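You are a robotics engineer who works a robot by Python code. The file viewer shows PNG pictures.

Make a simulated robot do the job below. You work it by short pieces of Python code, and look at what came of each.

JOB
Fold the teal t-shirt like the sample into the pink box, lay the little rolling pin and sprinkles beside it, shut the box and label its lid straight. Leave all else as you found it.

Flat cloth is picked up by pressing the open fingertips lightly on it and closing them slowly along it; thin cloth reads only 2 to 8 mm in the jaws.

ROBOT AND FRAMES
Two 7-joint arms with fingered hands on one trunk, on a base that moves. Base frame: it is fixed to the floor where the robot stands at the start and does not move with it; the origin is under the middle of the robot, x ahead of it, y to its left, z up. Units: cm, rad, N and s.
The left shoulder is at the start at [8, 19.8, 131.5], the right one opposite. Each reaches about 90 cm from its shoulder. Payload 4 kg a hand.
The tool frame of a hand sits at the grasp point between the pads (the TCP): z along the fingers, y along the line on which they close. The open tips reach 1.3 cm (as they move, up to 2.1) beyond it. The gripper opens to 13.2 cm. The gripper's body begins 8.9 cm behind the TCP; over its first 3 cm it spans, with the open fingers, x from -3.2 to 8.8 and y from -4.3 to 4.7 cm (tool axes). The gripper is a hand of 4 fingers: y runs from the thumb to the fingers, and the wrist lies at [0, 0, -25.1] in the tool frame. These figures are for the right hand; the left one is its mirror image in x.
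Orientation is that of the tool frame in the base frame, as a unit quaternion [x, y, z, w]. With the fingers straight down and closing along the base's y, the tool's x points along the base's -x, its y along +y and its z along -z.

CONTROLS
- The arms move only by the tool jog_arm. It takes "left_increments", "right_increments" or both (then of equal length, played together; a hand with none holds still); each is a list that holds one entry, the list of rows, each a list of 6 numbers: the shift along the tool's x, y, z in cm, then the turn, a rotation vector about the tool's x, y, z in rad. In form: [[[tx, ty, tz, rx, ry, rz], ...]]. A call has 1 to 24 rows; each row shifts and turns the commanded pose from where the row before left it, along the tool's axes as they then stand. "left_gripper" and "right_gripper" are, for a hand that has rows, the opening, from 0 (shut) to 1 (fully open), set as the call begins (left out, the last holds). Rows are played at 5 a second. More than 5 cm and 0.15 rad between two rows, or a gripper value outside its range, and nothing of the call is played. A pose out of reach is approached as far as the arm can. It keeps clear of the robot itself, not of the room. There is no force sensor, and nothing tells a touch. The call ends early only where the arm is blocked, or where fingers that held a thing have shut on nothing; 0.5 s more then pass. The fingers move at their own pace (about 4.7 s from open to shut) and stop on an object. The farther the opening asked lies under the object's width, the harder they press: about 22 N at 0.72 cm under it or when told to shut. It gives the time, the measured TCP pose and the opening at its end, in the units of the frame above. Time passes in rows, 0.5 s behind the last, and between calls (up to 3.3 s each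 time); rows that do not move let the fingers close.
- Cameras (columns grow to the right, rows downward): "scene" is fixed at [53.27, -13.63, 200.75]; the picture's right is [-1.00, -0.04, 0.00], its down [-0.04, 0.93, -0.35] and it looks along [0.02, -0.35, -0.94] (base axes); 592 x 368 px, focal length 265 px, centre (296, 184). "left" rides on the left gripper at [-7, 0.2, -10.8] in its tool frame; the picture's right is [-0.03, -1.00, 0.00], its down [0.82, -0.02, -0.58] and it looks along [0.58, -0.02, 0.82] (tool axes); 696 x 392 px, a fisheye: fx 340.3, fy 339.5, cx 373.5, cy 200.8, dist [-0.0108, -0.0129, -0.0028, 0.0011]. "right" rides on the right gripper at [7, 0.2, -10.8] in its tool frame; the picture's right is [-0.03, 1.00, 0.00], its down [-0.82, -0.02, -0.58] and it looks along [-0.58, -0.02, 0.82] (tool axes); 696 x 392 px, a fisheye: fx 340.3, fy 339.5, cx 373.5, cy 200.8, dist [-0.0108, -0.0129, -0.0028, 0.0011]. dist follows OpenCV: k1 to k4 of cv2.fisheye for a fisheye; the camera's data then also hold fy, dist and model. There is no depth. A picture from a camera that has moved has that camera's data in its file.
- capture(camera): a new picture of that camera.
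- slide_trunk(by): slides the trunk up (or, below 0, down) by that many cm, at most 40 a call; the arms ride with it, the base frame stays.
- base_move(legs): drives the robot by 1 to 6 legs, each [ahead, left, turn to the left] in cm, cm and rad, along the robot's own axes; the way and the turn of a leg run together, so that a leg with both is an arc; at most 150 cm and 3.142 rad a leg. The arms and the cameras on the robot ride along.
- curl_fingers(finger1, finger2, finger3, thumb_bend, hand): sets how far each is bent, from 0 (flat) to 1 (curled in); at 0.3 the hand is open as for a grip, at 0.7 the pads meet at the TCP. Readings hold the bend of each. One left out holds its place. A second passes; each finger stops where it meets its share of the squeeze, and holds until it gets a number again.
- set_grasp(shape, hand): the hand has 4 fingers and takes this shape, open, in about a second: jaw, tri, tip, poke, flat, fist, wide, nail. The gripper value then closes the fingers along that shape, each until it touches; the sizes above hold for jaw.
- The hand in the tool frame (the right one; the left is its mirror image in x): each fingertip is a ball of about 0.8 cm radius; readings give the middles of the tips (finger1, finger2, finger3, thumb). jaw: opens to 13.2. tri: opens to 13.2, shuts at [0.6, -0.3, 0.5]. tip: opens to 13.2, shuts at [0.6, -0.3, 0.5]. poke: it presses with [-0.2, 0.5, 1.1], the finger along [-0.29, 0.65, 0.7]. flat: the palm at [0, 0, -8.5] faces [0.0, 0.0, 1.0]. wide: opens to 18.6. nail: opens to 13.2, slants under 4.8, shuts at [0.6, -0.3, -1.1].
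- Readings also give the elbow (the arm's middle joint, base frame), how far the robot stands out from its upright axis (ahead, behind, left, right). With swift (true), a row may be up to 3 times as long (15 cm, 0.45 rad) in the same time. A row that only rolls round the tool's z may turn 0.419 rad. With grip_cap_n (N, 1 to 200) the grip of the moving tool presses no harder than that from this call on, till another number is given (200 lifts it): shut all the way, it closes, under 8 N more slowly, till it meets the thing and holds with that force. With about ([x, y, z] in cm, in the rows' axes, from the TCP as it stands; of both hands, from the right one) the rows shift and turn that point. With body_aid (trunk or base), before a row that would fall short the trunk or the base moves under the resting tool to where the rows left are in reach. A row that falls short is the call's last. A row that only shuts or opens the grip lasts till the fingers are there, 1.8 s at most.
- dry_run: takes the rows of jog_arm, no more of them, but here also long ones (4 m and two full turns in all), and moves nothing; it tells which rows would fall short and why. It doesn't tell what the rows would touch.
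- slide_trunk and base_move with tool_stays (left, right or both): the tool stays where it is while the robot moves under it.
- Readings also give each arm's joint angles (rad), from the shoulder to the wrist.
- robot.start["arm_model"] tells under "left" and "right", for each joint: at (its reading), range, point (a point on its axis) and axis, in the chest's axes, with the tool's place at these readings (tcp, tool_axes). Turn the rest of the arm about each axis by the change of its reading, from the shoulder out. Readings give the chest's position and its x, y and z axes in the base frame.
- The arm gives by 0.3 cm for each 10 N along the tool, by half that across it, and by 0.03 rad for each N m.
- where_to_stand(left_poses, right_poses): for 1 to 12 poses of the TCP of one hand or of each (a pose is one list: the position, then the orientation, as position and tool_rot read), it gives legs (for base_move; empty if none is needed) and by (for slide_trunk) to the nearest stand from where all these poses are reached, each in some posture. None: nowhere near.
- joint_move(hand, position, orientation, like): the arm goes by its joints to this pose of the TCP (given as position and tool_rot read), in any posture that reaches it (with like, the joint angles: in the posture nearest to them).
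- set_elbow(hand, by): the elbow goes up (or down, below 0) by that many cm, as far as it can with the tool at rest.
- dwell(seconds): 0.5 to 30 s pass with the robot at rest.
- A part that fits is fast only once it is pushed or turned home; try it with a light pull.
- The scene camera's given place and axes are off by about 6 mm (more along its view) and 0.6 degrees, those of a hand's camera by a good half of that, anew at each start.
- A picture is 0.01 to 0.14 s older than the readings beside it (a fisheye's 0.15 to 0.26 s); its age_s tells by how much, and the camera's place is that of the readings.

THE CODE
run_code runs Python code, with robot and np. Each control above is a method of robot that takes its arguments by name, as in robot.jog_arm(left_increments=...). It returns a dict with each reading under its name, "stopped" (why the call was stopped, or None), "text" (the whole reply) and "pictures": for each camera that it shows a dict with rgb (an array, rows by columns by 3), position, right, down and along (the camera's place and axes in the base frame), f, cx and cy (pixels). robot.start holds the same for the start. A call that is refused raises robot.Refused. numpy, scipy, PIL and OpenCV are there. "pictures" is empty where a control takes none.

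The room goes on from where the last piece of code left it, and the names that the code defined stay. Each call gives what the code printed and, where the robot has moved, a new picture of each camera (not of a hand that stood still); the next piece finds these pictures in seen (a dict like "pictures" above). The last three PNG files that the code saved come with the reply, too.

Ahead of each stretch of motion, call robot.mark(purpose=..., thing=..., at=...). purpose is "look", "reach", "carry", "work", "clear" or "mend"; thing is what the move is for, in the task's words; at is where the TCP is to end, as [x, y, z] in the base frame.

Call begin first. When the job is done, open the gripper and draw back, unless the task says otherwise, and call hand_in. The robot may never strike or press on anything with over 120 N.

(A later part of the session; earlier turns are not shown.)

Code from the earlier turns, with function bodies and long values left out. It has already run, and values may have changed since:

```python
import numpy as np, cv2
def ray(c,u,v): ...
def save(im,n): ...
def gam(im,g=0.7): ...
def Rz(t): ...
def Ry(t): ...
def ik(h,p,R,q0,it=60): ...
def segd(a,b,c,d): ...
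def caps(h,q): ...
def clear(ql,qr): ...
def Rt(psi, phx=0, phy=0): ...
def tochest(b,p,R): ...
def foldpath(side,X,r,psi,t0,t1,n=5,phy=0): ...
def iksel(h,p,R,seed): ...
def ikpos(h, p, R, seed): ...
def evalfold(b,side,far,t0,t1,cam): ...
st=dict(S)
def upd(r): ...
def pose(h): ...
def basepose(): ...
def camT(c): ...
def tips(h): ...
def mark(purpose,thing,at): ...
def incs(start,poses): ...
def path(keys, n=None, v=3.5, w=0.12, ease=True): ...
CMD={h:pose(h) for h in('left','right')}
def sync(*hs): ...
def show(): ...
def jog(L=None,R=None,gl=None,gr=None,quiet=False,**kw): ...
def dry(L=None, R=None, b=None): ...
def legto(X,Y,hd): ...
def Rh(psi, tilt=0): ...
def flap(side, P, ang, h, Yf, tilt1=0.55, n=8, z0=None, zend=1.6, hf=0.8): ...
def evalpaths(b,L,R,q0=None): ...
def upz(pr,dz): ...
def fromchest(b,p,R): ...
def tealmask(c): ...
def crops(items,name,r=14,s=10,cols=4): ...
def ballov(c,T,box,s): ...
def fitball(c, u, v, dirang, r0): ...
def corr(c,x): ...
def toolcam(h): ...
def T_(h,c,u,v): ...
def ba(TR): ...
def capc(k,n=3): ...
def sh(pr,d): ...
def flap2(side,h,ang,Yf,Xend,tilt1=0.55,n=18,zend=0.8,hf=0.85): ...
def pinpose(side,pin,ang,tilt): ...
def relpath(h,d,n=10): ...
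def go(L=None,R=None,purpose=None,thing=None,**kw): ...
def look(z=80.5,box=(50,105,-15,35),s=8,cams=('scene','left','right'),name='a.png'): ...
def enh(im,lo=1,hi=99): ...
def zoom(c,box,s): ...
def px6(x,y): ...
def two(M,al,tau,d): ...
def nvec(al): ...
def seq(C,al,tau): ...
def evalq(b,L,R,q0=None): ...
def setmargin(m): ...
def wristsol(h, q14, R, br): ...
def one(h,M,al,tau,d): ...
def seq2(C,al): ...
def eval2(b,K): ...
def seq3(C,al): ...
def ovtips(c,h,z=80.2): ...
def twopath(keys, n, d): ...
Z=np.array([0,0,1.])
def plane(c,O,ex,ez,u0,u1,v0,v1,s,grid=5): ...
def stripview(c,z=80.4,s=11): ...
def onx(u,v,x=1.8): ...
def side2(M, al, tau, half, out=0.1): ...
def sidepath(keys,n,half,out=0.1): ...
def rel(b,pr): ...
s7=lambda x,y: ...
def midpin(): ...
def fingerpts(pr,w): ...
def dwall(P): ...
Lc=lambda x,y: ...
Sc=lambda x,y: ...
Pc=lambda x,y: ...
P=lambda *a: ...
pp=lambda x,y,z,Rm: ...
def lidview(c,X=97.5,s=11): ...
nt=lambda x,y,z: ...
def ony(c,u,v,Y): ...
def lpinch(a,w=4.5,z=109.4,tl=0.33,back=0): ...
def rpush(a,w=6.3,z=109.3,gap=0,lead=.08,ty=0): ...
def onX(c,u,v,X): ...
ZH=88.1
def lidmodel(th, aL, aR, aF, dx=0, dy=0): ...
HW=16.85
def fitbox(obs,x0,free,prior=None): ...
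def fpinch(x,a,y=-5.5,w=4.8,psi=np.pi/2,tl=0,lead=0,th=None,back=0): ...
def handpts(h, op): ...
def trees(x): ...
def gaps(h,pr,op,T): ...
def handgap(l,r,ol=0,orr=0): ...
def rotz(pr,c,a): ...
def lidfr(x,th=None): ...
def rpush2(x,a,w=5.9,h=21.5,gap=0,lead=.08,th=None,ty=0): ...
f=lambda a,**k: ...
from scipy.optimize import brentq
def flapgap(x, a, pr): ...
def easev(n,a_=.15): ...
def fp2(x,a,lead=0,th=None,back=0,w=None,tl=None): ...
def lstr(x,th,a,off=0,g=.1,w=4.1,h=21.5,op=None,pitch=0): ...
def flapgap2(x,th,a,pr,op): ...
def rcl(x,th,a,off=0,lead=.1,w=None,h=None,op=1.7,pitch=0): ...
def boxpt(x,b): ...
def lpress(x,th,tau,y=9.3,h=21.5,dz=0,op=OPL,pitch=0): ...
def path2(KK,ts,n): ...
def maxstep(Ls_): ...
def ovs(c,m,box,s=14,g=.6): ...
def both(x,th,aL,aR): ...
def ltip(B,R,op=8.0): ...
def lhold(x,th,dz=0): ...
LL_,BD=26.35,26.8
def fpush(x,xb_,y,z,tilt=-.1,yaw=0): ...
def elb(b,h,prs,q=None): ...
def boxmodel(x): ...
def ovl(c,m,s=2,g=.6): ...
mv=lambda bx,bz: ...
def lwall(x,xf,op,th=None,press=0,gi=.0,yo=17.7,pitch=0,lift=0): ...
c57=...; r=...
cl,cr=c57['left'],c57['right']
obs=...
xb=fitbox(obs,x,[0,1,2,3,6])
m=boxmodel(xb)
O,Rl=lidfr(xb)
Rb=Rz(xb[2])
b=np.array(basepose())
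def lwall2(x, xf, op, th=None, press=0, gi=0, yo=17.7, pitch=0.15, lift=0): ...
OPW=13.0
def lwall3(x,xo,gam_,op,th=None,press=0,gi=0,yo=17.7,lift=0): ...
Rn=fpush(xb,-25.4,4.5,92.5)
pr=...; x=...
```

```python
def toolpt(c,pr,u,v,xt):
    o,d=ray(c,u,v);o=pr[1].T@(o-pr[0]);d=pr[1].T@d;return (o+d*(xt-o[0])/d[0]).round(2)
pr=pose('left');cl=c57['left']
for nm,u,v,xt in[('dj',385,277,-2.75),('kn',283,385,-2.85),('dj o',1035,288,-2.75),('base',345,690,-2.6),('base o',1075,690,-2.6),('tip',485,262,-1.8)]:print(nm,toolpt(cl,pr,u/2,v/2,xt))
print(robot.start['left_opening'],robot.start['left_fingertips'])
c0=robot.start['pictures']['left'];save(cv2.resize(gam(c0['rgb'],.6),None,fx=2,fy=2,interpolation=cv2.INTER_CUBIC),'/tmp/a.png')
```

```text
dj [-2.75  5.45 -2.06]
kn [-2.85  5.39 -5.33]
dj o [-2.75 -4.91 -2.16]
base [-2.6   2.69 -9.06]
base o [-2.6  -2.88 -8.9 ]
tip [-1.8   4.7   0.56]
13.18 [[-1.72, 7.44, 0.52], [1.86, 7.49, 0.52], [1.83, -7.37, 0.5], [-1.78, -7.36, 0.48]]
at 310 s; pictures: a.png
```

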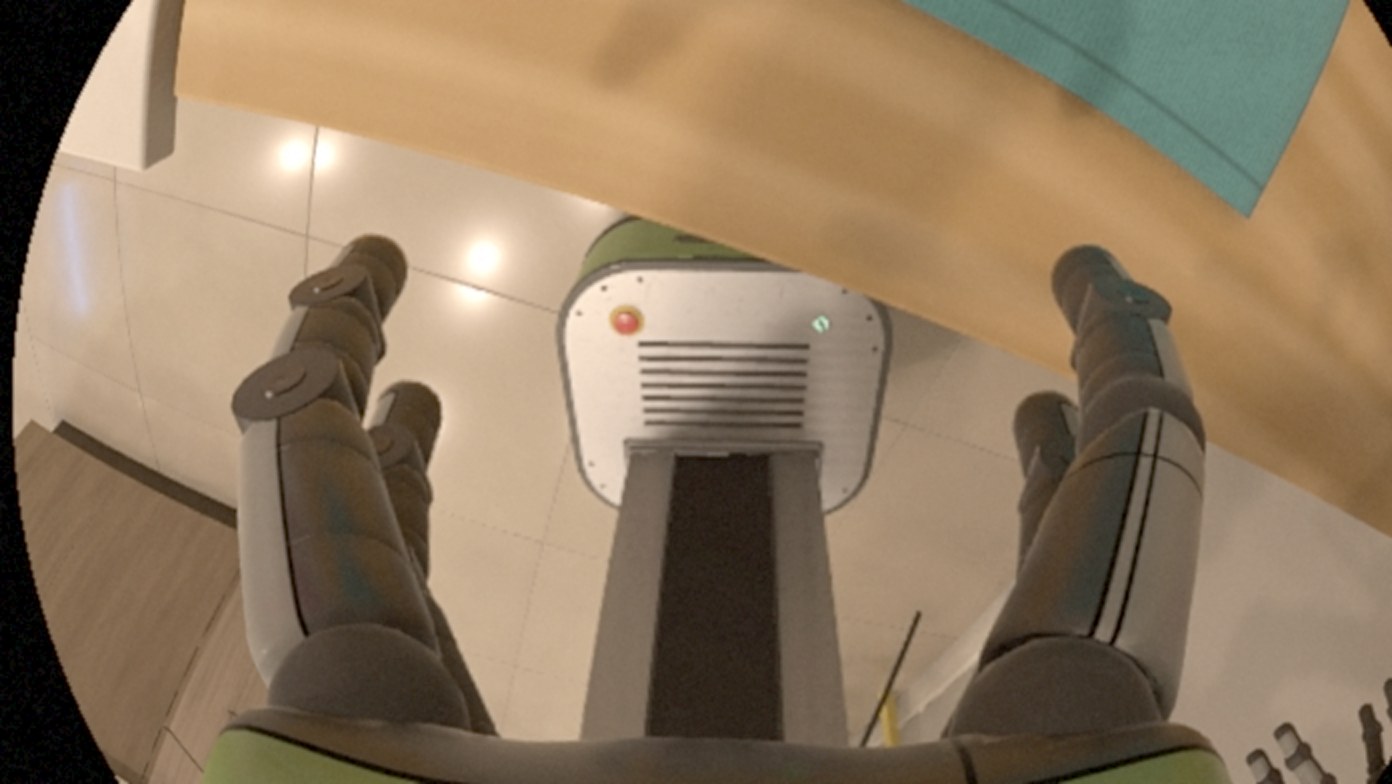

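```python
D_=[(0.1,(585,257),(435,346)),(2.6,(508,262),(368,360)),(4,(476,265),(340,367)),(8,(385,277),(283,385)),(13.2,(330,283),(287,383))]
def jt(xd,xk):
    return [(np.array([op/2+.8,.5]),toolpt(cl,pr,d[0]/2,d[1]/2,xd)[1:],toolpt(cl,pr,k[0]/2,k[1]/2,xk)[1:]) for op,d,k in D_]
pr=pose('left')
for xd in(-2.3,-2.45,-2.6,-2.75):
    J=jt(xd,xd-.1);print(xd,[round(float(np.linalg.norm(t-d)),2) for t,d,k in J],[round(float(np.linalg.norm(k-d)),2) for t,d,k in J],[(d,k) for t,d,k in J][::4])
```

```text
-2.3 [1.82, 2.01, 1.96, 2.01, 1.69] [3.53, 3.58, 3.61, 3.61, 3.68] [(array([ 2.38, -0.49]), array([ 3.9 , -3.68])), (array([ 7.27, -1.18]), array([ 5.97, -4.62]))]
-2.45 [1.97, 2.13, 2.09, 2.17, 2.05] [3.42, 3.46, 3.5, 3.5, 3.56] [(array([ 2.29, -0.84]), array([ 3.76, -3.93])), (array([ 7.02, -1.51]), array([ 5.77, -4.84]))]
-2.6 [2.17, 2.29, 2.27, 2.38, 2.41] [3.31, 3.36, 3.38, 3.39, 3.45] [(array([ 2.21, -1.19]), array([ 3.62, -4.18])), (array([ 6.77, -1.83]), array([ 5.56, -5.06]))]
-2.75 [2.4, 2.51, 2.49, 2.64, 2.8] [3.19, 3.24, 3.28, 3.27, 3.34] [(array([ 2.12, -1.54]), array([ 3.48, -4.43])), (array([ 6.53, -2.16]), array([ 5.35, -5.28]))]
at 310 s; pictures: none, as the robot has not moved
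```

```python
J=jt(-2.5,-2.6);OPS=[d[0] for d in D_];DJ=np.array([j[1] for j in J]);KN=np.array([j[2] for j in J]);print(DJ,KN)
def handpts(h,op):
    out=[];tip=(0.8+op/2,.5);dj=tuple(np.interp(op,OPS,DJ[:,i]) for i in(0,1));kn=tuple(np.interp(op,OPS,KN[:,i]) for i in(0,1));bs=(2.7,-9)
    for x in(-1.8,1.8):
        for sg in(-1,1):
            for a,b_,r0,r1 in((tip,dj,.8,.82),(dj,kn,.82,.95),(kn,bs,.95,1.0)):
                for t in np.linspace(0,1,5): out.append((x,sg*(a[0]+t*(b_[0]-a[0])),a[1]+t*(b_[1]-a[1]),r0+t*(r1-r0)))
    sx=1 if h=='right' else -1
    for x in(-2.2,0,2.2):
        for y in(-3.4,0,3.7):
            for z in(-9.9,-12):out.append((sx*x,y,z,1))
    for x in(4,5.5,7):out.append((sx*x,0,-10.8,1.9))
    for z in(-15,-18,-21,-25):out.append((0,0,z,5))
    a=np.array(out);return a[:,:3],a[:,3]
def edgegap(x,th,pr,op):
    O,Rl=lidfr(x,th);q,rad=handpts('left',op);v=(pr[0]+q@pr[1].T-O)@Rl
    k=(v[:,2]<LL_+.5);return round(float((np.hypot(v[k,0],v[k,1]-HW)-rad[k]-.15).min()),2)
for op in(9,10.5,12):
  for xo,g_ in[(-15,.4),(-17,.6),(-17,.8),(-19,.8),(-19,1.0),(-21,1.0)]:
    l=lwall3(xb,xo,g_,op,th=1.245,press=.8,yo=17.6);o=elb(b,'left',[l])[0]
    print(op,xo,g_,l[1][:,2].round(2),(Rb.T@(l[0]+l[1]@P(-1.8,op/2+.8,.5)-O)).round(1),o[1][3:5],o[2],[edgegap(xb,t,sh(l,(0,0,.7)),op) for t in(1.245,1.3)])
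```

```text
[[ 2.26 -0.95]
 [ 3.58 -1.09]
 [ 4.14 -1.17]
 [ 5.79 -1.5 ]
 [ 6.94 -1.62]] [[ 3.71 -4.01]
 [ 4.61 -4.36]
 [ 4.99 -4.53]
 [ 5.74 -4.96]
 [ 5.7  -4.92]]
9 -15 0.4 [ 0.11 -0.45 -0.88] [-11.3   9.    4.8] [1.26 2.83] 3.36 [2.2, 1.88]
9 -17 0.6 [ 0.2  -0.43 -0.88] [-11.7   9.9   5. ] [1.28 2.83] 2.75 [1.96, 1.95]
9 -17 0.8 [ 0.25 -0.34 -0.9 ] [-10.1  10.9   4.4] [1.46 2.83] 1.24 [1.36, 1.45]
9 -19 0.8 [ 0.3  -0.4  -0.87] [-12.4  11.2   5.2] [1.63 2.83] 2.07 [1.62, 1.73]
9 -19 1.0 [ 0.34 -0.31 -0.89] [-11.1  12.5   4.7] [1.54 2.83] 0.36 [1.03, 1.15]
9 -21 1.0 [ 0.4  -0.36 -0.85] [-13.5  12.8   5.5] [1.82 2.83] 1.39 [1.32, 1.37]
10.5 -15 0.4 [ 0.09 -0.38 -0.92] [-10.7   7.3   4.6] [1.18 2.83] 2.07 [1.21, 1.06]
10.5 -17 0.6 [ 0.17 -0.35 -0.92] [-10.7   8.4   4.6] [1.36 2.83] 1.19 [1.08, 1.03]
10.5 -17 0.8 [ 0.2  -0.27 -0.94] [-8.8  9.7  4. ] [1.07 2.82] 0.0 [0.72, 0.65]
10.5 -19 0.8 [ 0.24 -0.32 -0.92] [-11.    9.9   4.7] [1.41 2.83] 0.21 [0.75, 0.96]
10.5 -19 1.0 [ 0.26 -0.24 -0.93] [-9.5 11.5  4.2] [1.22 2.77] 0.0 [0.35, 0.54]
10.5 -21 1.0 [ 0.31 -0.28 -0.91] [-11.8  11.7   5. ] [1.37 2.81] 0.0 [0.53, 0.69]
12 -15 0.4 [ 0.08 -0.32 -0.94] [-10.    5.8   4.4] [1.07 2.83] 1.15 [0.34, 0.33]
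12 -17 0.6 [ 0.14 -0.29 -0.95] [-9.7  7.   4.3] [1.1  2.83] 0.0 [0.26, 0.3]
12 -17 0.8 [ 0.16 -0.22 -0.96] [-7.6  8.5  3.6] [0.96 2.77] 0.0 [-0.03, 0.06]
12 -19 0.8 [ 0.19 -0.26 -0.95] [-9.8  8.6  4.3] [1.13 2.78] 0.0 [0.13, 0.17]
12 -19 1.0 [ 0.21 -0.19 -0.96] [-8.  10.5  3.7] [1.1  2.71] 0.0 [-0.01, -0.05]
12 -21 1.0 [ 0.25 -0.22 -0.94] [-10.2  10.7   4.5] [1.26 2.72] 0.0 [-0.13, 0.08]
at 310 s; pictures: none, as the robot has not moved
```

```python
OPW=10.6;XO=-19;GW=.88
W3=lambda **k:lwall3(xb,k.pop('xo',XO),k.pop('g',GW),OPW,**k)
ks=[CMD['left'],W3(xo=-23.3,g=.2,lift=6.5,yo=19.4,gi=.7),W3(xo=-21,g=.55,lift=3.5,yo=18.9,gi=.9),W3(lift=.6,yo=18.15,th=1.245,gi=.3)]
L=path(ks,11,v=2.5,w=.14);print(maxstep([CMD['left']]+L))
pr=CMD['right'];cur=Rb.T@(pr[0]+pr[1]@P(-1.8,0,.5)-O);print(cur.round(2))
Rr=path([pr,fpush(xb,-28.5,1.2,92.6),fpush(xb,-28.7,4.3,92.6)],11)
x=xb.copy();x[4:7]=1.54,1.54,1.05;T=trees(x)
for i,(l,r_) in enumerate(zip(L,Rr)): print(gaps('left',l,min(OPW,8+.56*(i+1)),T),gaps('right',r_,1.6,T)['F'],handgap(l,r_,OPW,1.6))
r=dry(L,Rr)
```

```text
(0.10449233787599385, np.float64(1.4265549006022924))
[-28.46   0.99   4.41]
{'lid': 0.4, 'L': 1.8, 'R': 24.6, 'F': 1.2} -0.5 4.7
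{'lid': 0.5, 'L': 1.5, 'R': 24.0, 'F': 2.1} -0.3 5.8
{'lid': 0.7, 'L': 1.2, 'R': 23.6, 'F': 2.5} 0.0 5.8
{'lid': 0.8, 'L': 1.3, 'R': 23.7, 'F': 3.0} 0.1 5.8
{'lid': 0.9, 'L': 1.3, 'R': 23.9, 'F': 3.5} 0.1 6.1
{'lid': 0.9, 'L': 1.2, 'R': 24.4, 'F': 4.0} 0.1 6.6
{'lid': 0.9, 'L': 0.9, 'R': 24.8, 'F': 4.3} 0.2 7.0
{'lid': 0.9, 'L': 0.7, 'R': 25.4, 'F': 4.5} 0.2 7.3
{'lid': 0.9, 'L': 0.5, 'R': 26.0, 'F': 4.7} 0.2 7.8
{'lid': 0.9, 'L': 0.3, 'R': 26.5, 'F': 4.9} 0.2 8.1
{'lid': 0.9, 'L': 0.3, 'R': 26.6, 'F': 5.0} 0.2 8.2
every row is in reach
at 310 s; pictures: scene
```

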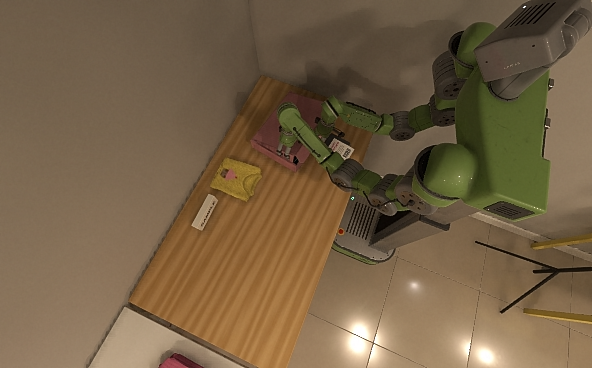

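```python
mark('reach','left wall of the box',L[-1][0])
r=jog(L,Rr,gl=OPW/13.2)
c58={k:capc(k) for k in('left','right')};cs=c58['scene']=capc('scene',8)
m=boxmodel(x);save(ovl(c58['left'],m),'/tmp/a.png');save(ovl(c58['right'],m),'/tmp/b.png');print(st['left_fingertips'])
```

```text
left [ 87.58 -46.03  91.55] err [ 0.13 -0.11 -0.02] [-0.004 -0.002  0.002] open 10.4 q [-0.24  0.49  0.16  1.15  2.69  1.9   1.93]
right [ 67.76 -54.36  92.89] err [ 0.04  0.08 -0.03] [ 0.001 -0.001 -0.002] open 1.54 q [-0.41 -0.32  0.81  1.49  2.16  2.42  1.2 ]
t 313.2 base [ 2.4510e+01 -4.8420e+01  1.0000e-02  1.3829e+02] stopped None
[[-1.8, 6.1, 0.59], [1.82, 6.11, 0.57], [1.78, -6.09, 0.49], [-1.88, -6.15, 0.52]]
at 313 s; pictures: scene, right, left, a.png, b.png
```

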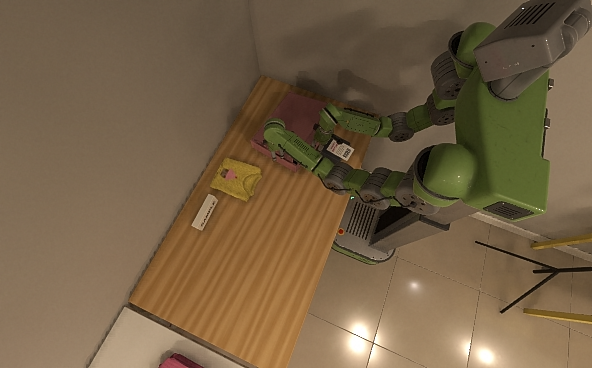

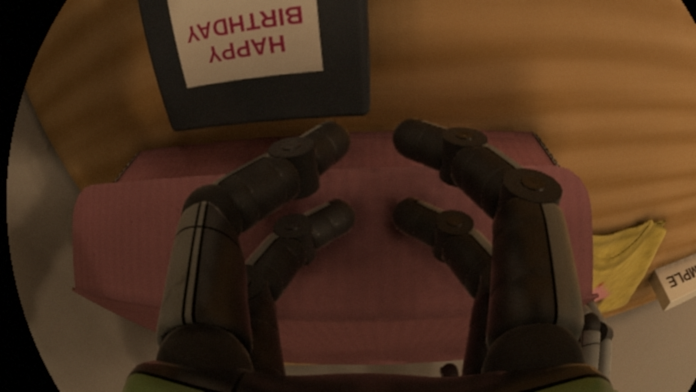

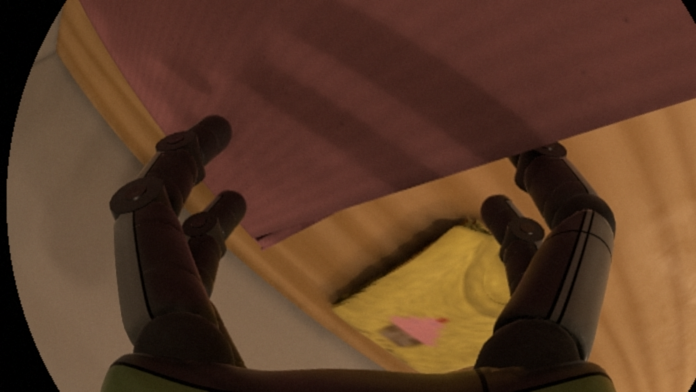

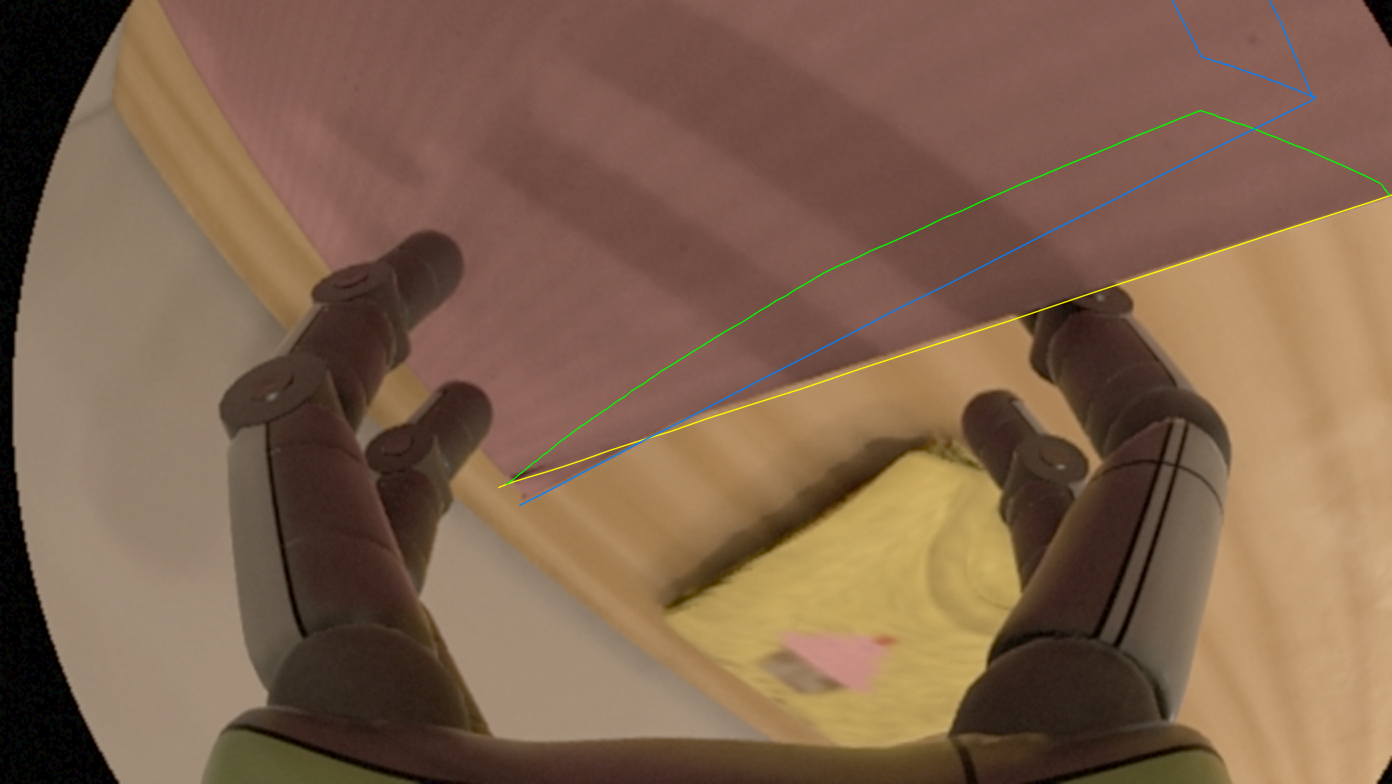

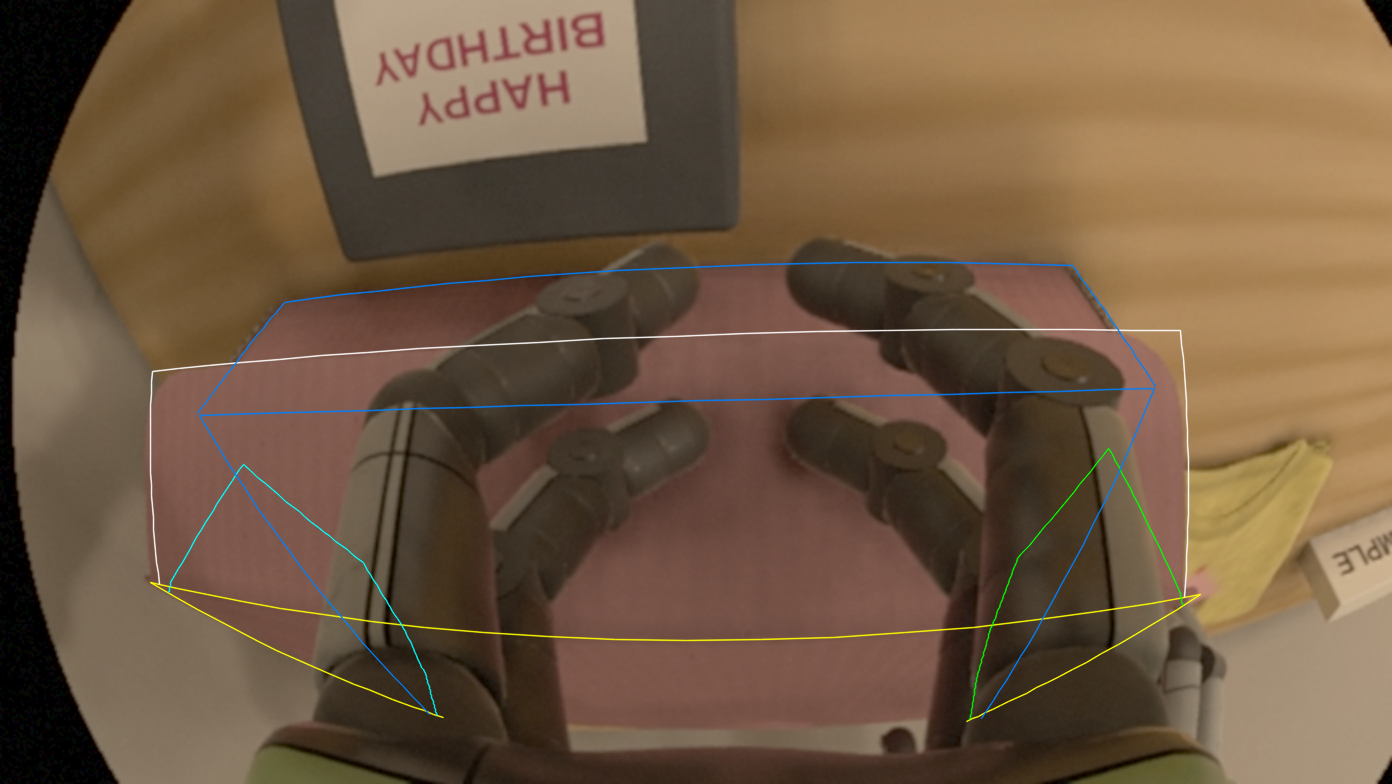

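```python
L=path([CMD['left'],W3(lift=.15,yo=17.7,th=1.245,gi=.2),W3(press=.8,yo=17.5,th=1.245,gi=-.1)],5)
r=go(L,None,'work','left wall of the box')
pr=pose('left');print([(Rb.T@(pr[0]+pr[1]@np.array(t)-O)).round(2) for t in st['left_fingertips']],st['left_fingertips'])
c59={k:capc(k) for k in('left','right')}
save(ovl(c59['left'],m),'/tmp/a.png');save(ovl(c59['right'],m),'/tmp/b.png')
```

```text
every row is in reach
left [ 87.29 -46.48  91.51] err [ 0.1  -0.09  0.82] [ 0.013  0.014 -0.003] open 10.53 q [-0.23  0.45  0.16  1.2   2.77  1.84  1.95]
right [ 67.66 -54.34  92.92] err [-0.06  0.1   0.  ] [ 0.001 -0.001 -0.002] open 1.5 q [-0.4  -0.32  0.81  1.49  2.16  2.42  1.2 ]
t 314.7 base [ 2.451e+01 -4.841e+01  1.000e-02  1.383e+02] stopped None
[array([-10.1 ,  10.15,   4.98]), array([-7.79, 12.93,  5.  ]), array([-16.64,  20.22,   0.83]), array([-19.01,  17.52,   0.96])] [[-1.8, 6.1, 0.59], [1.82, 6.11, 0.57], [1.78, -6.09, 0.49], [-1.81, -6.14, 0.34]]
at 315 s; pictures: scene, left, a.png, b.png
```

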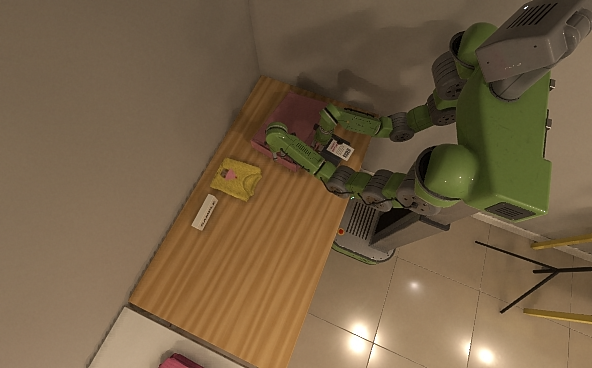

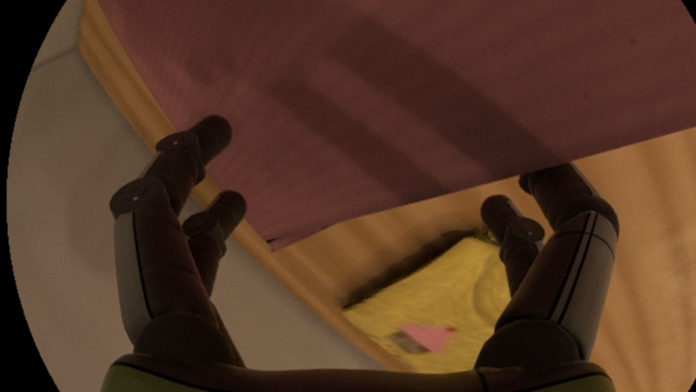

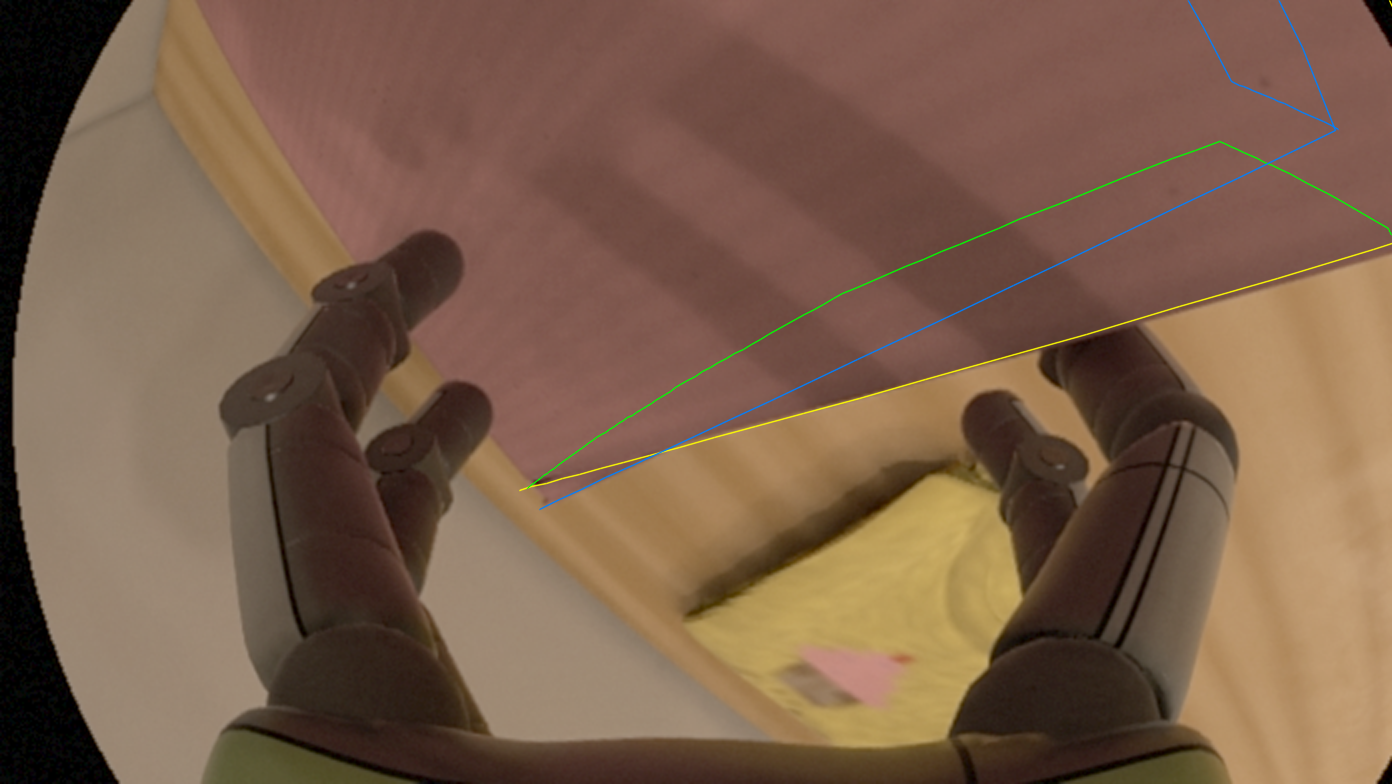

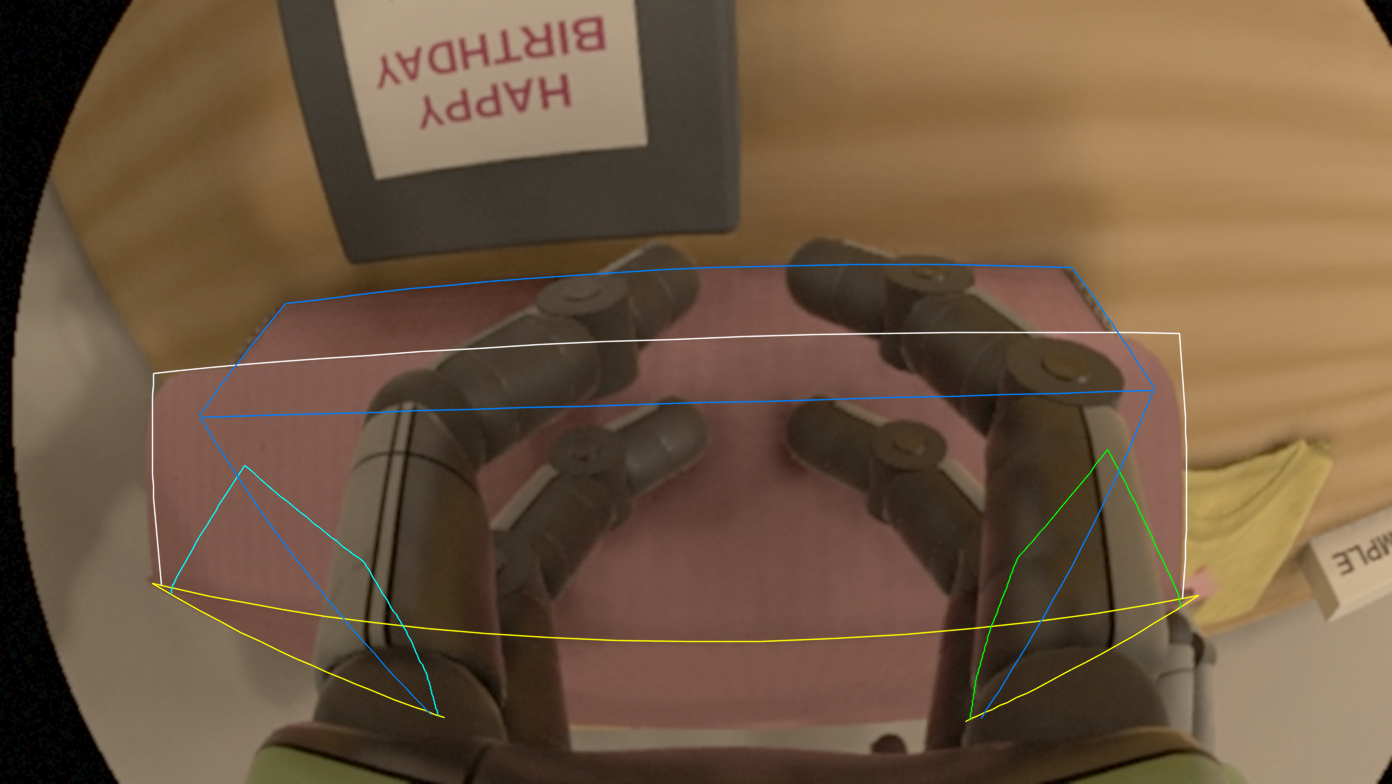

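```python
YF=4.3
Rr=path([CMD['right'],fpush(xb,-27.3,YF,92.5),fpush(xb,-26.2,YF,92.7)],6)
r=go(None,Rr,'work','front flap of the lid')
c60={k:capc(k) for k in('left','right')}
x=xb.copy();x[4:7]=1.54,1.54,1.55;m=boxmodel(x)
save(ovl(c60['left'],m),'/tmp/a.png');save(ovl(c60['right'],m),'/tmp/b.png')
```

```text
every row is in reach
left [ 87.32 -46.43  91.55] err [ 0.12 -0.03  0.86] [ 0.012  0.019 -0.003] open 10.56 q [-0.23  0.45  0.16  1.2   2.77  1.84  1.95]
right [ 69.95 -54.74  93.03] err [-0.24  0.11  0.01] [ 0.001  0.003 -0.002] open 1.44 q [-0.37 -0.24  0.79  1.42  2.17  2.41  1.18]
t 316.5 base [ 2.451e+01 -4.841e+01  1.000e-02  1.383e+02] stopped None
at 317 s; pictures: scene, right, a.png, b.png
```

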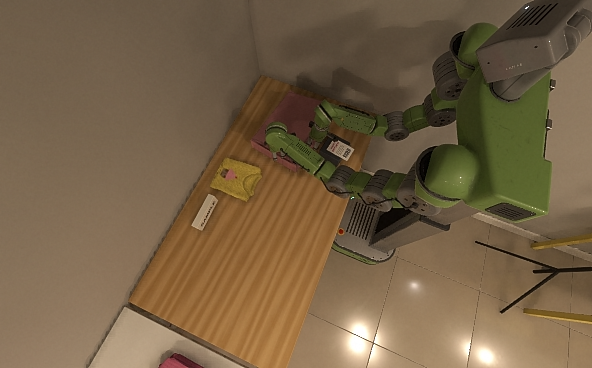

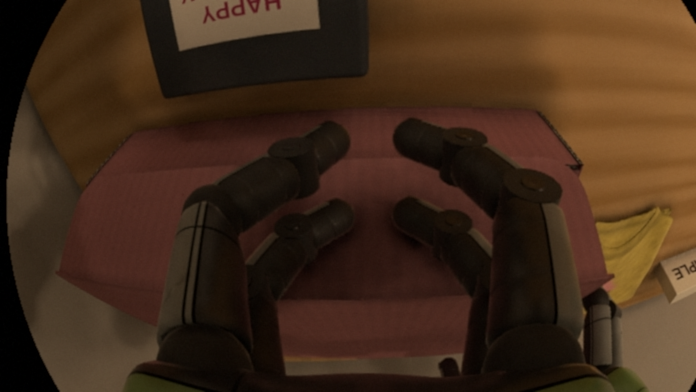

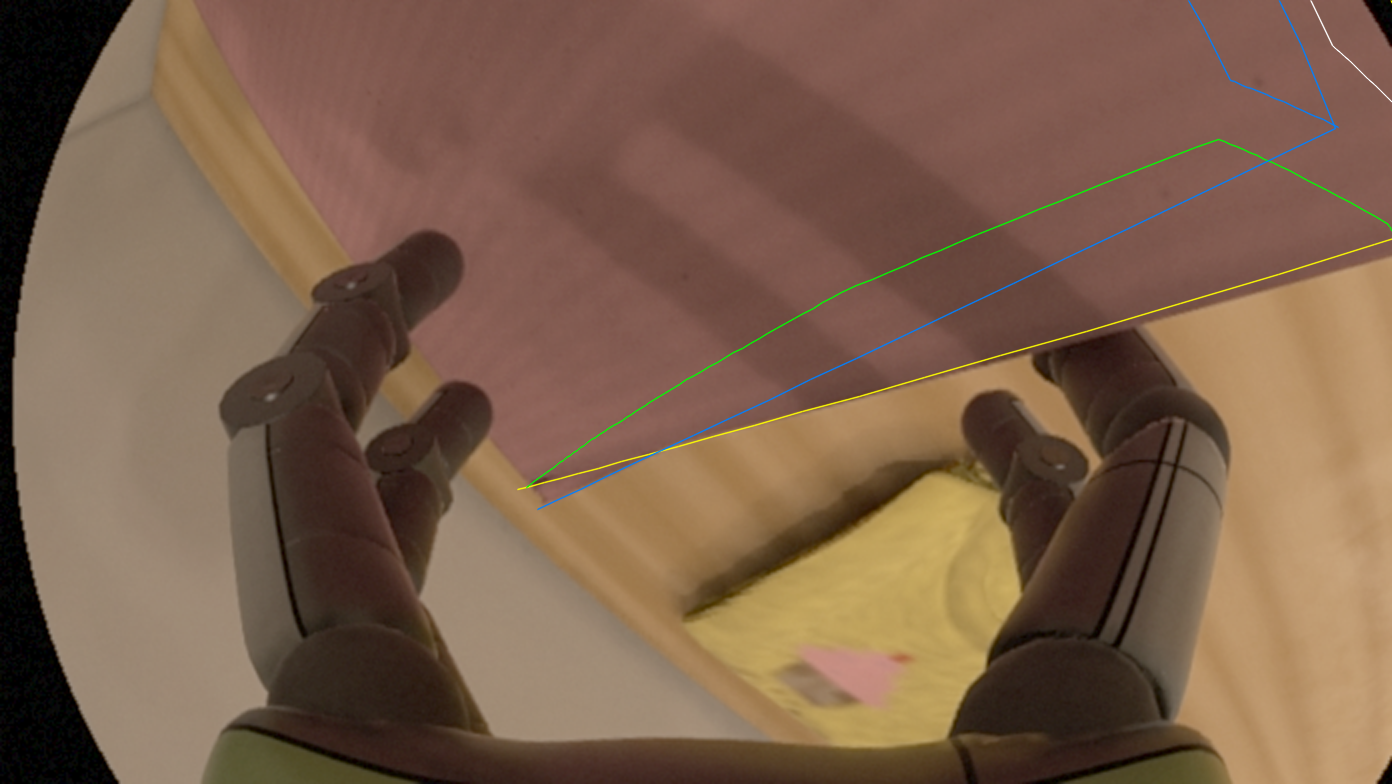

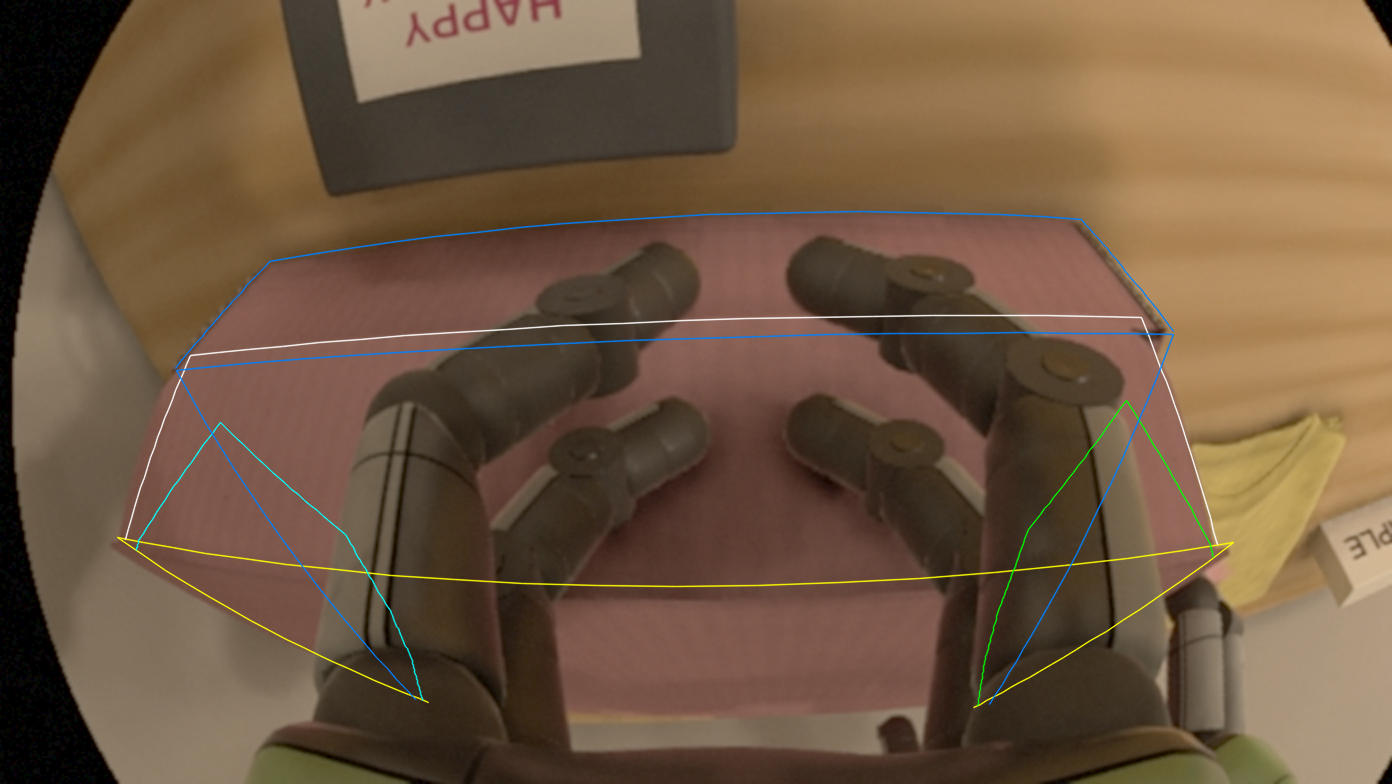

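```python
cl,cr=c60['left'],c60['right']
obs=[(cl,'lid',(0,1),1385/2,257/2),(cl,'lid',(0,1),850/2,404/2),
(cr,'lid',(1,2),740/2,597/2),(cr,'lid',2,112/2,546/2),(cr,'lid',1,1230/2,553/2),(cr,'F',(1,2),760/2,317/2),(cr,'F',(1,2),300/2,339/2),(cr,'bot',1,1076/2,223/2),(cr,'bot',2,269/2,264/2),(cr,'bot',0,1167/2,335/2),(cr,'bot',3,174/2,372/2)]
xa=fitbox(obs,x,[0,1,2,3,6]);m=boxmodel(xa);O,Rl=lidfr(xa);Rb=Rz(xa[2])
print('tip',(Rb.T@(m['F'][1]-O)).round(2),'crease',(Rb.T@(m['F'][0]-O)).round(2))
pr=pose('right');print([(Rb.T@(pr[0]+pr[1]@np.array(t)-O)).round(2) for t in st['right_fingertips']])
save(np.hstack([zoom(cr,(60,120,160,290),5),zoom(cr,(520,100,640,270),5)]),'/tmp/a.png')
```

```text
fit [ 98.301 -63.857  -0.165   1.287   1.54    1.54    1.475   0.   ] res [ 1.4  0.5  1.3  2.3 -0.4  0.8  0.8 -0.7  0.9  1.9  0.   0.5 -0.6  2.2
  0.5  1.  -1.4]
tip [-28.04  16.25   0.51] crease [-25.3   16.25   7.38]
[array([-31.21,   5.94,   4.29]), array([-27.61,   5.92,   4.45]), array([-27.67,   2.78,   4.66]), array([-31.2 ,   2.74,   4.18])]
at 317 s; pictures: a.png
```

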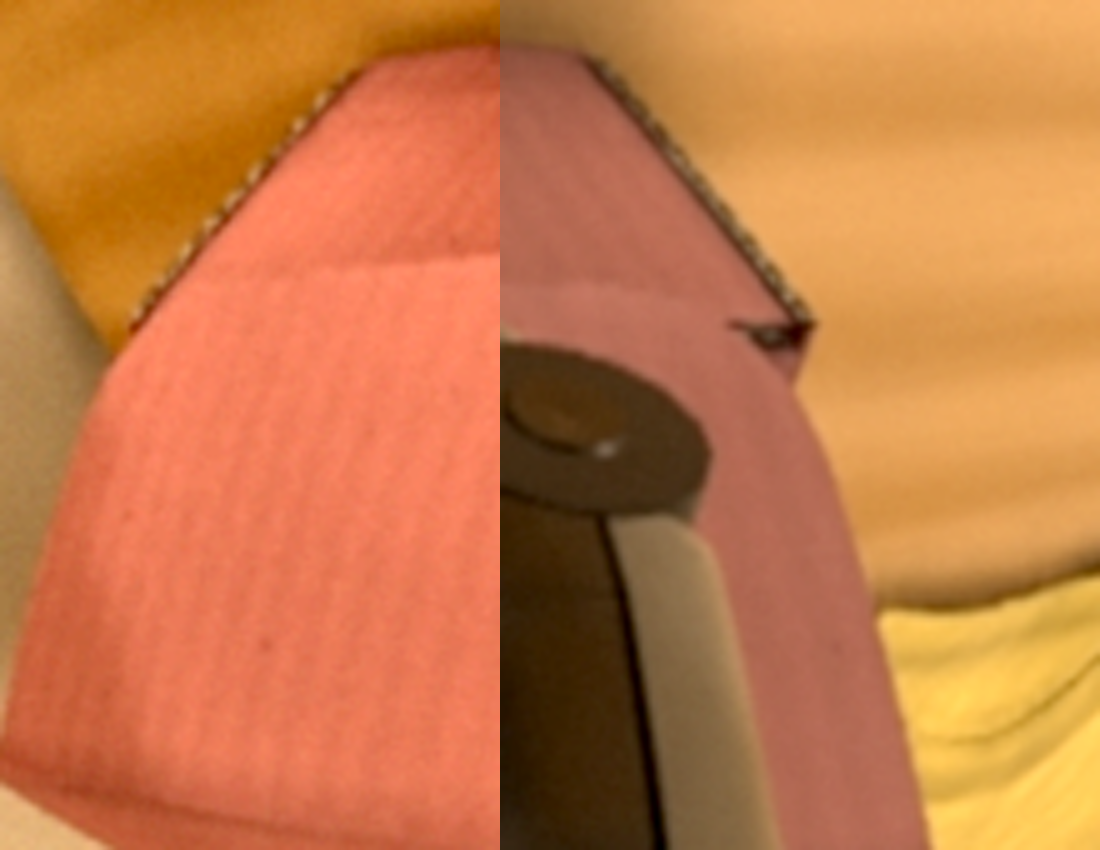

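```python
xb=xa.copy();pr=CMD['right']
Rr=path([pr,sh(pr,Rb@P(.35,0,.5)),sh(pr,Rb@P(.8,0,.8))],4)
r=go(None,Rr,'work','front flap of the lid')
c61={k:capc(k) for k in('left','right')}
x=xb.copy();x[3]=1.26;x[6]=1.66;m=boxmodel(x)
save(ovl(c61['left'],m),'/tmp/a.png');save(ovl(c61['right'],m),'/tmp/b.png')
```

```text
every row is in reach
left [ 87.48 -46.46  91.53] err [ 0.28 -0.07  0.84] [ 0.011  0.013 -0.005] open 10.5 q [-0.23  0.45  0.16  1.2   2.77  1.83  1.95]
right [ 70.87 -54.84  93.81] err [-0.11  0.14 -0.01] [ 0.003  0.001 -0.002] open 1.5 q [-0.36 -0.22  0.81  1.39  2.16  2.43  1.15]
t 317.8 base [ 2.451e+01 -4.842e+01  1.000e-02  1.383e+02] stopped None
at 318 s; pictures: scene, right, a.png, b.png
```

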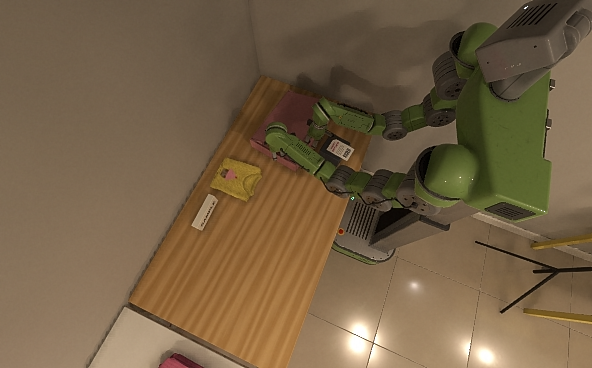

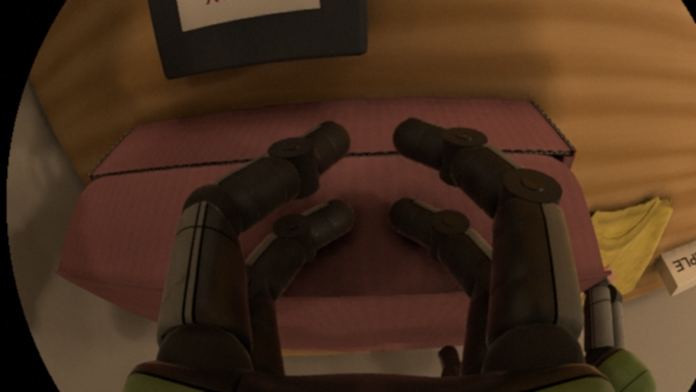

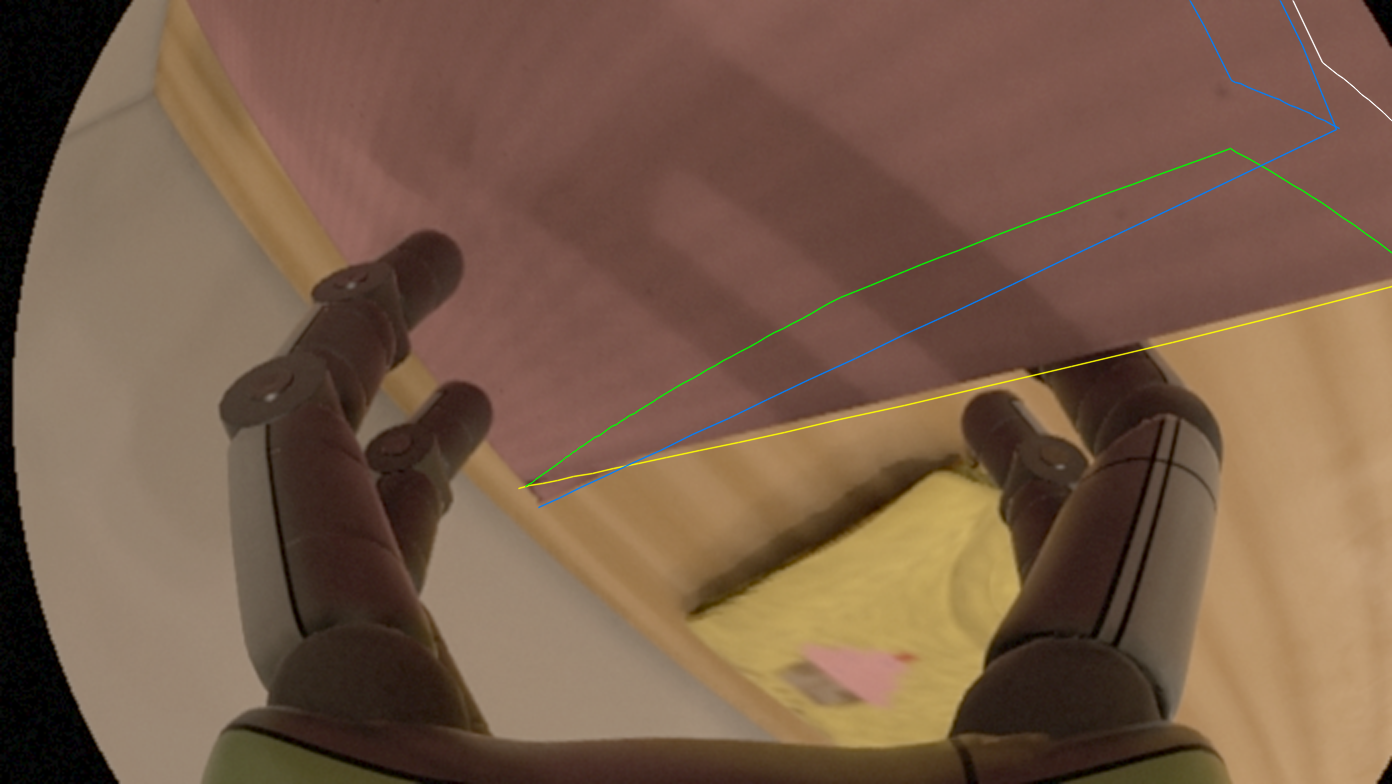

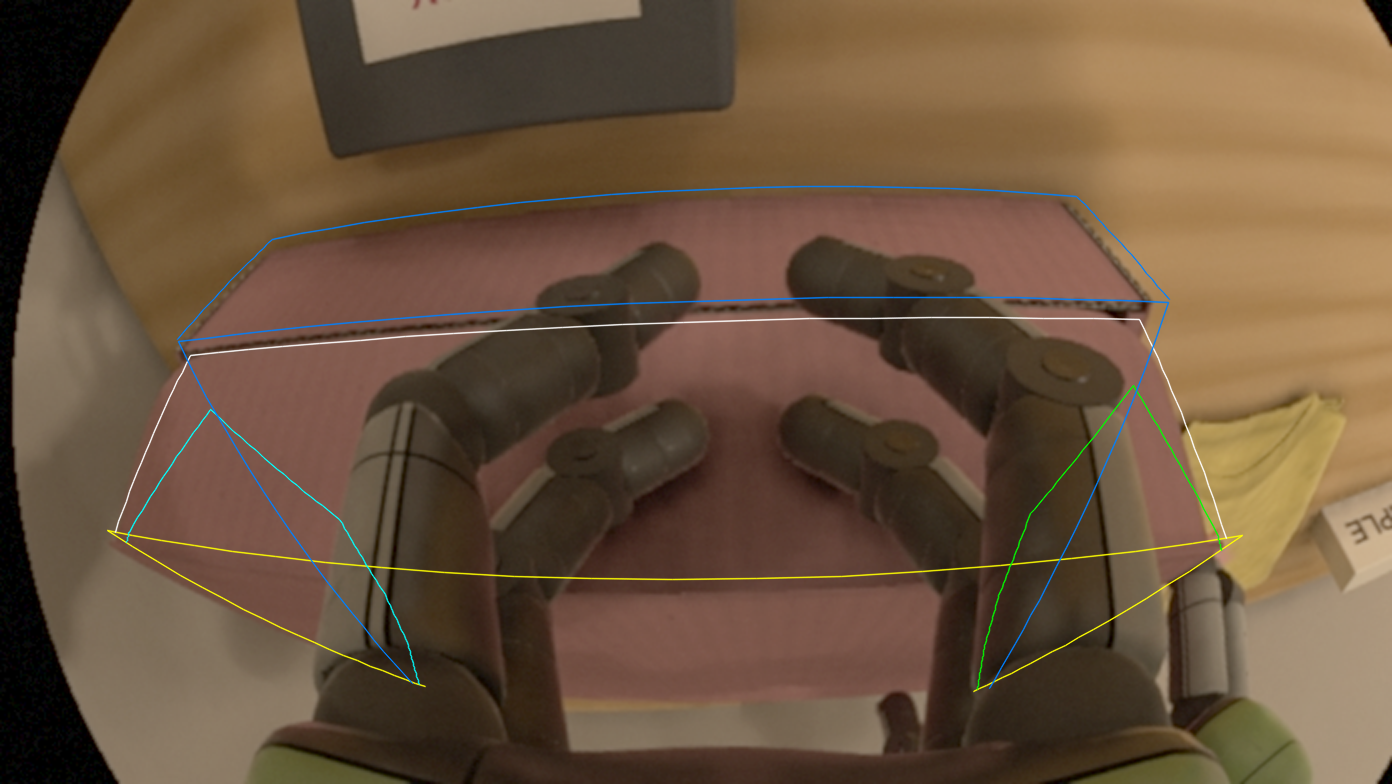

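```python
cl,cr=c61['left'],c61['right']
obs=[(cl,'lid',(0,1),1385/2,279/2),(cl,'lid',(0,1),850/2,410/2),
(cr,'lid',(1,2),740/2,591/2),(cr,'lid',2,110/2,546/2),(cr,'lid',1,1226/2,552/2),(cr,'F',(1,2),760/2,312/2),(cr,'F',(1,2),300/2,344/2),(cr,'bot',1,1064/2,203/2),(cr,'bot',2,269/2,253/2),(cr,'bot',0,1152/2,302/2),(cr,'bot',3,181/2,353/2)]
xa=fitbox(obs,x,[0,1,2,3,6]);m=boxmodel(xa);O,Rl=lidfr(xa);Rb=Rz(xa[2])
print('tip',(Rb.T@(m['F'][1]-O)).round(2),'crease',(Rb.T@(m['F'][0]-O)).round(2))
pr=pose('right');print([(Rb.T@(pr[0]+pr[1]@np.array(t)-O)).round(2) for t in st['right_fingertips']])
pr=pose('left');print([(Rb.T@(pr[0]+pr[1]@np.array(t)-O)).round(2) for t in st['left_fingertips']])
xb=xa.copy();pr=CMD['right']
Rr=path([pr,sh(pr,Rb@P(.8,0,.1))],3)
r=go(None,Rr,'work','front flap of the lid')
c62={k:capc(k) for k in('left','right')}
x=xb.copy();x[6]=1.8;m=boxmodel(x)
save(ovl(c62['left'],m),'/tmp/a.png');save(ovl(c62['right'],m),'/tmp/b.png');save(zoom(c62['right'],(60,80,640,200),2.4),'/tmp/c.png')
```

```text
fit [ 98.794 -64.02   -0.156   1.254   1.54    1.54    1.523   0.   ] res [ 2.1 -0.4  3.4  0.7  0.1  1.3 -0.6  0.6 -0.7  1.9 -0.5  1.2 -0.8  2.9
  2.8 -1.3  0.1]
tip [-27.68  16.25   1.31] crease [-25.04  16.25   8.22]
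[array([-30.74,   6.35,   5.07]), array([-27.15,   6.05,   5.37]), array([-27.23,   3.16,   5.44]), array([-30.76,   3.15,   4.95])]
[array([-10.54,  10.39,   5.01]), array([-8.2 , 13.16,  5.03]), array([-16.99,  20.51,   0.84]), array([-19.09,  17.52,   0.81])]
every row is in reach
left [ 87.53 -46.57  91.55] err [ 0.33 -0.18  0.86] [ 0.011  0.006 -0.005] open 10.5 q [-0.23  0.45  0.16  1.2   2.78  1.83  1.95]
right [ 71.58 -55.01  93.94] err [-0.19  0.09  0.02] [ 0.003  0.001 -0.002] open 1.5 q [-0.35 -0.2   0.8   1.37  2.16  2.43  1.14]
t 318.9 base [ 2.451e+01 -4.842e+01  1.000e-02  1.383e+02] stopped None
at 319 s; pictures: scene, right, a.png, b.png, c.png
```

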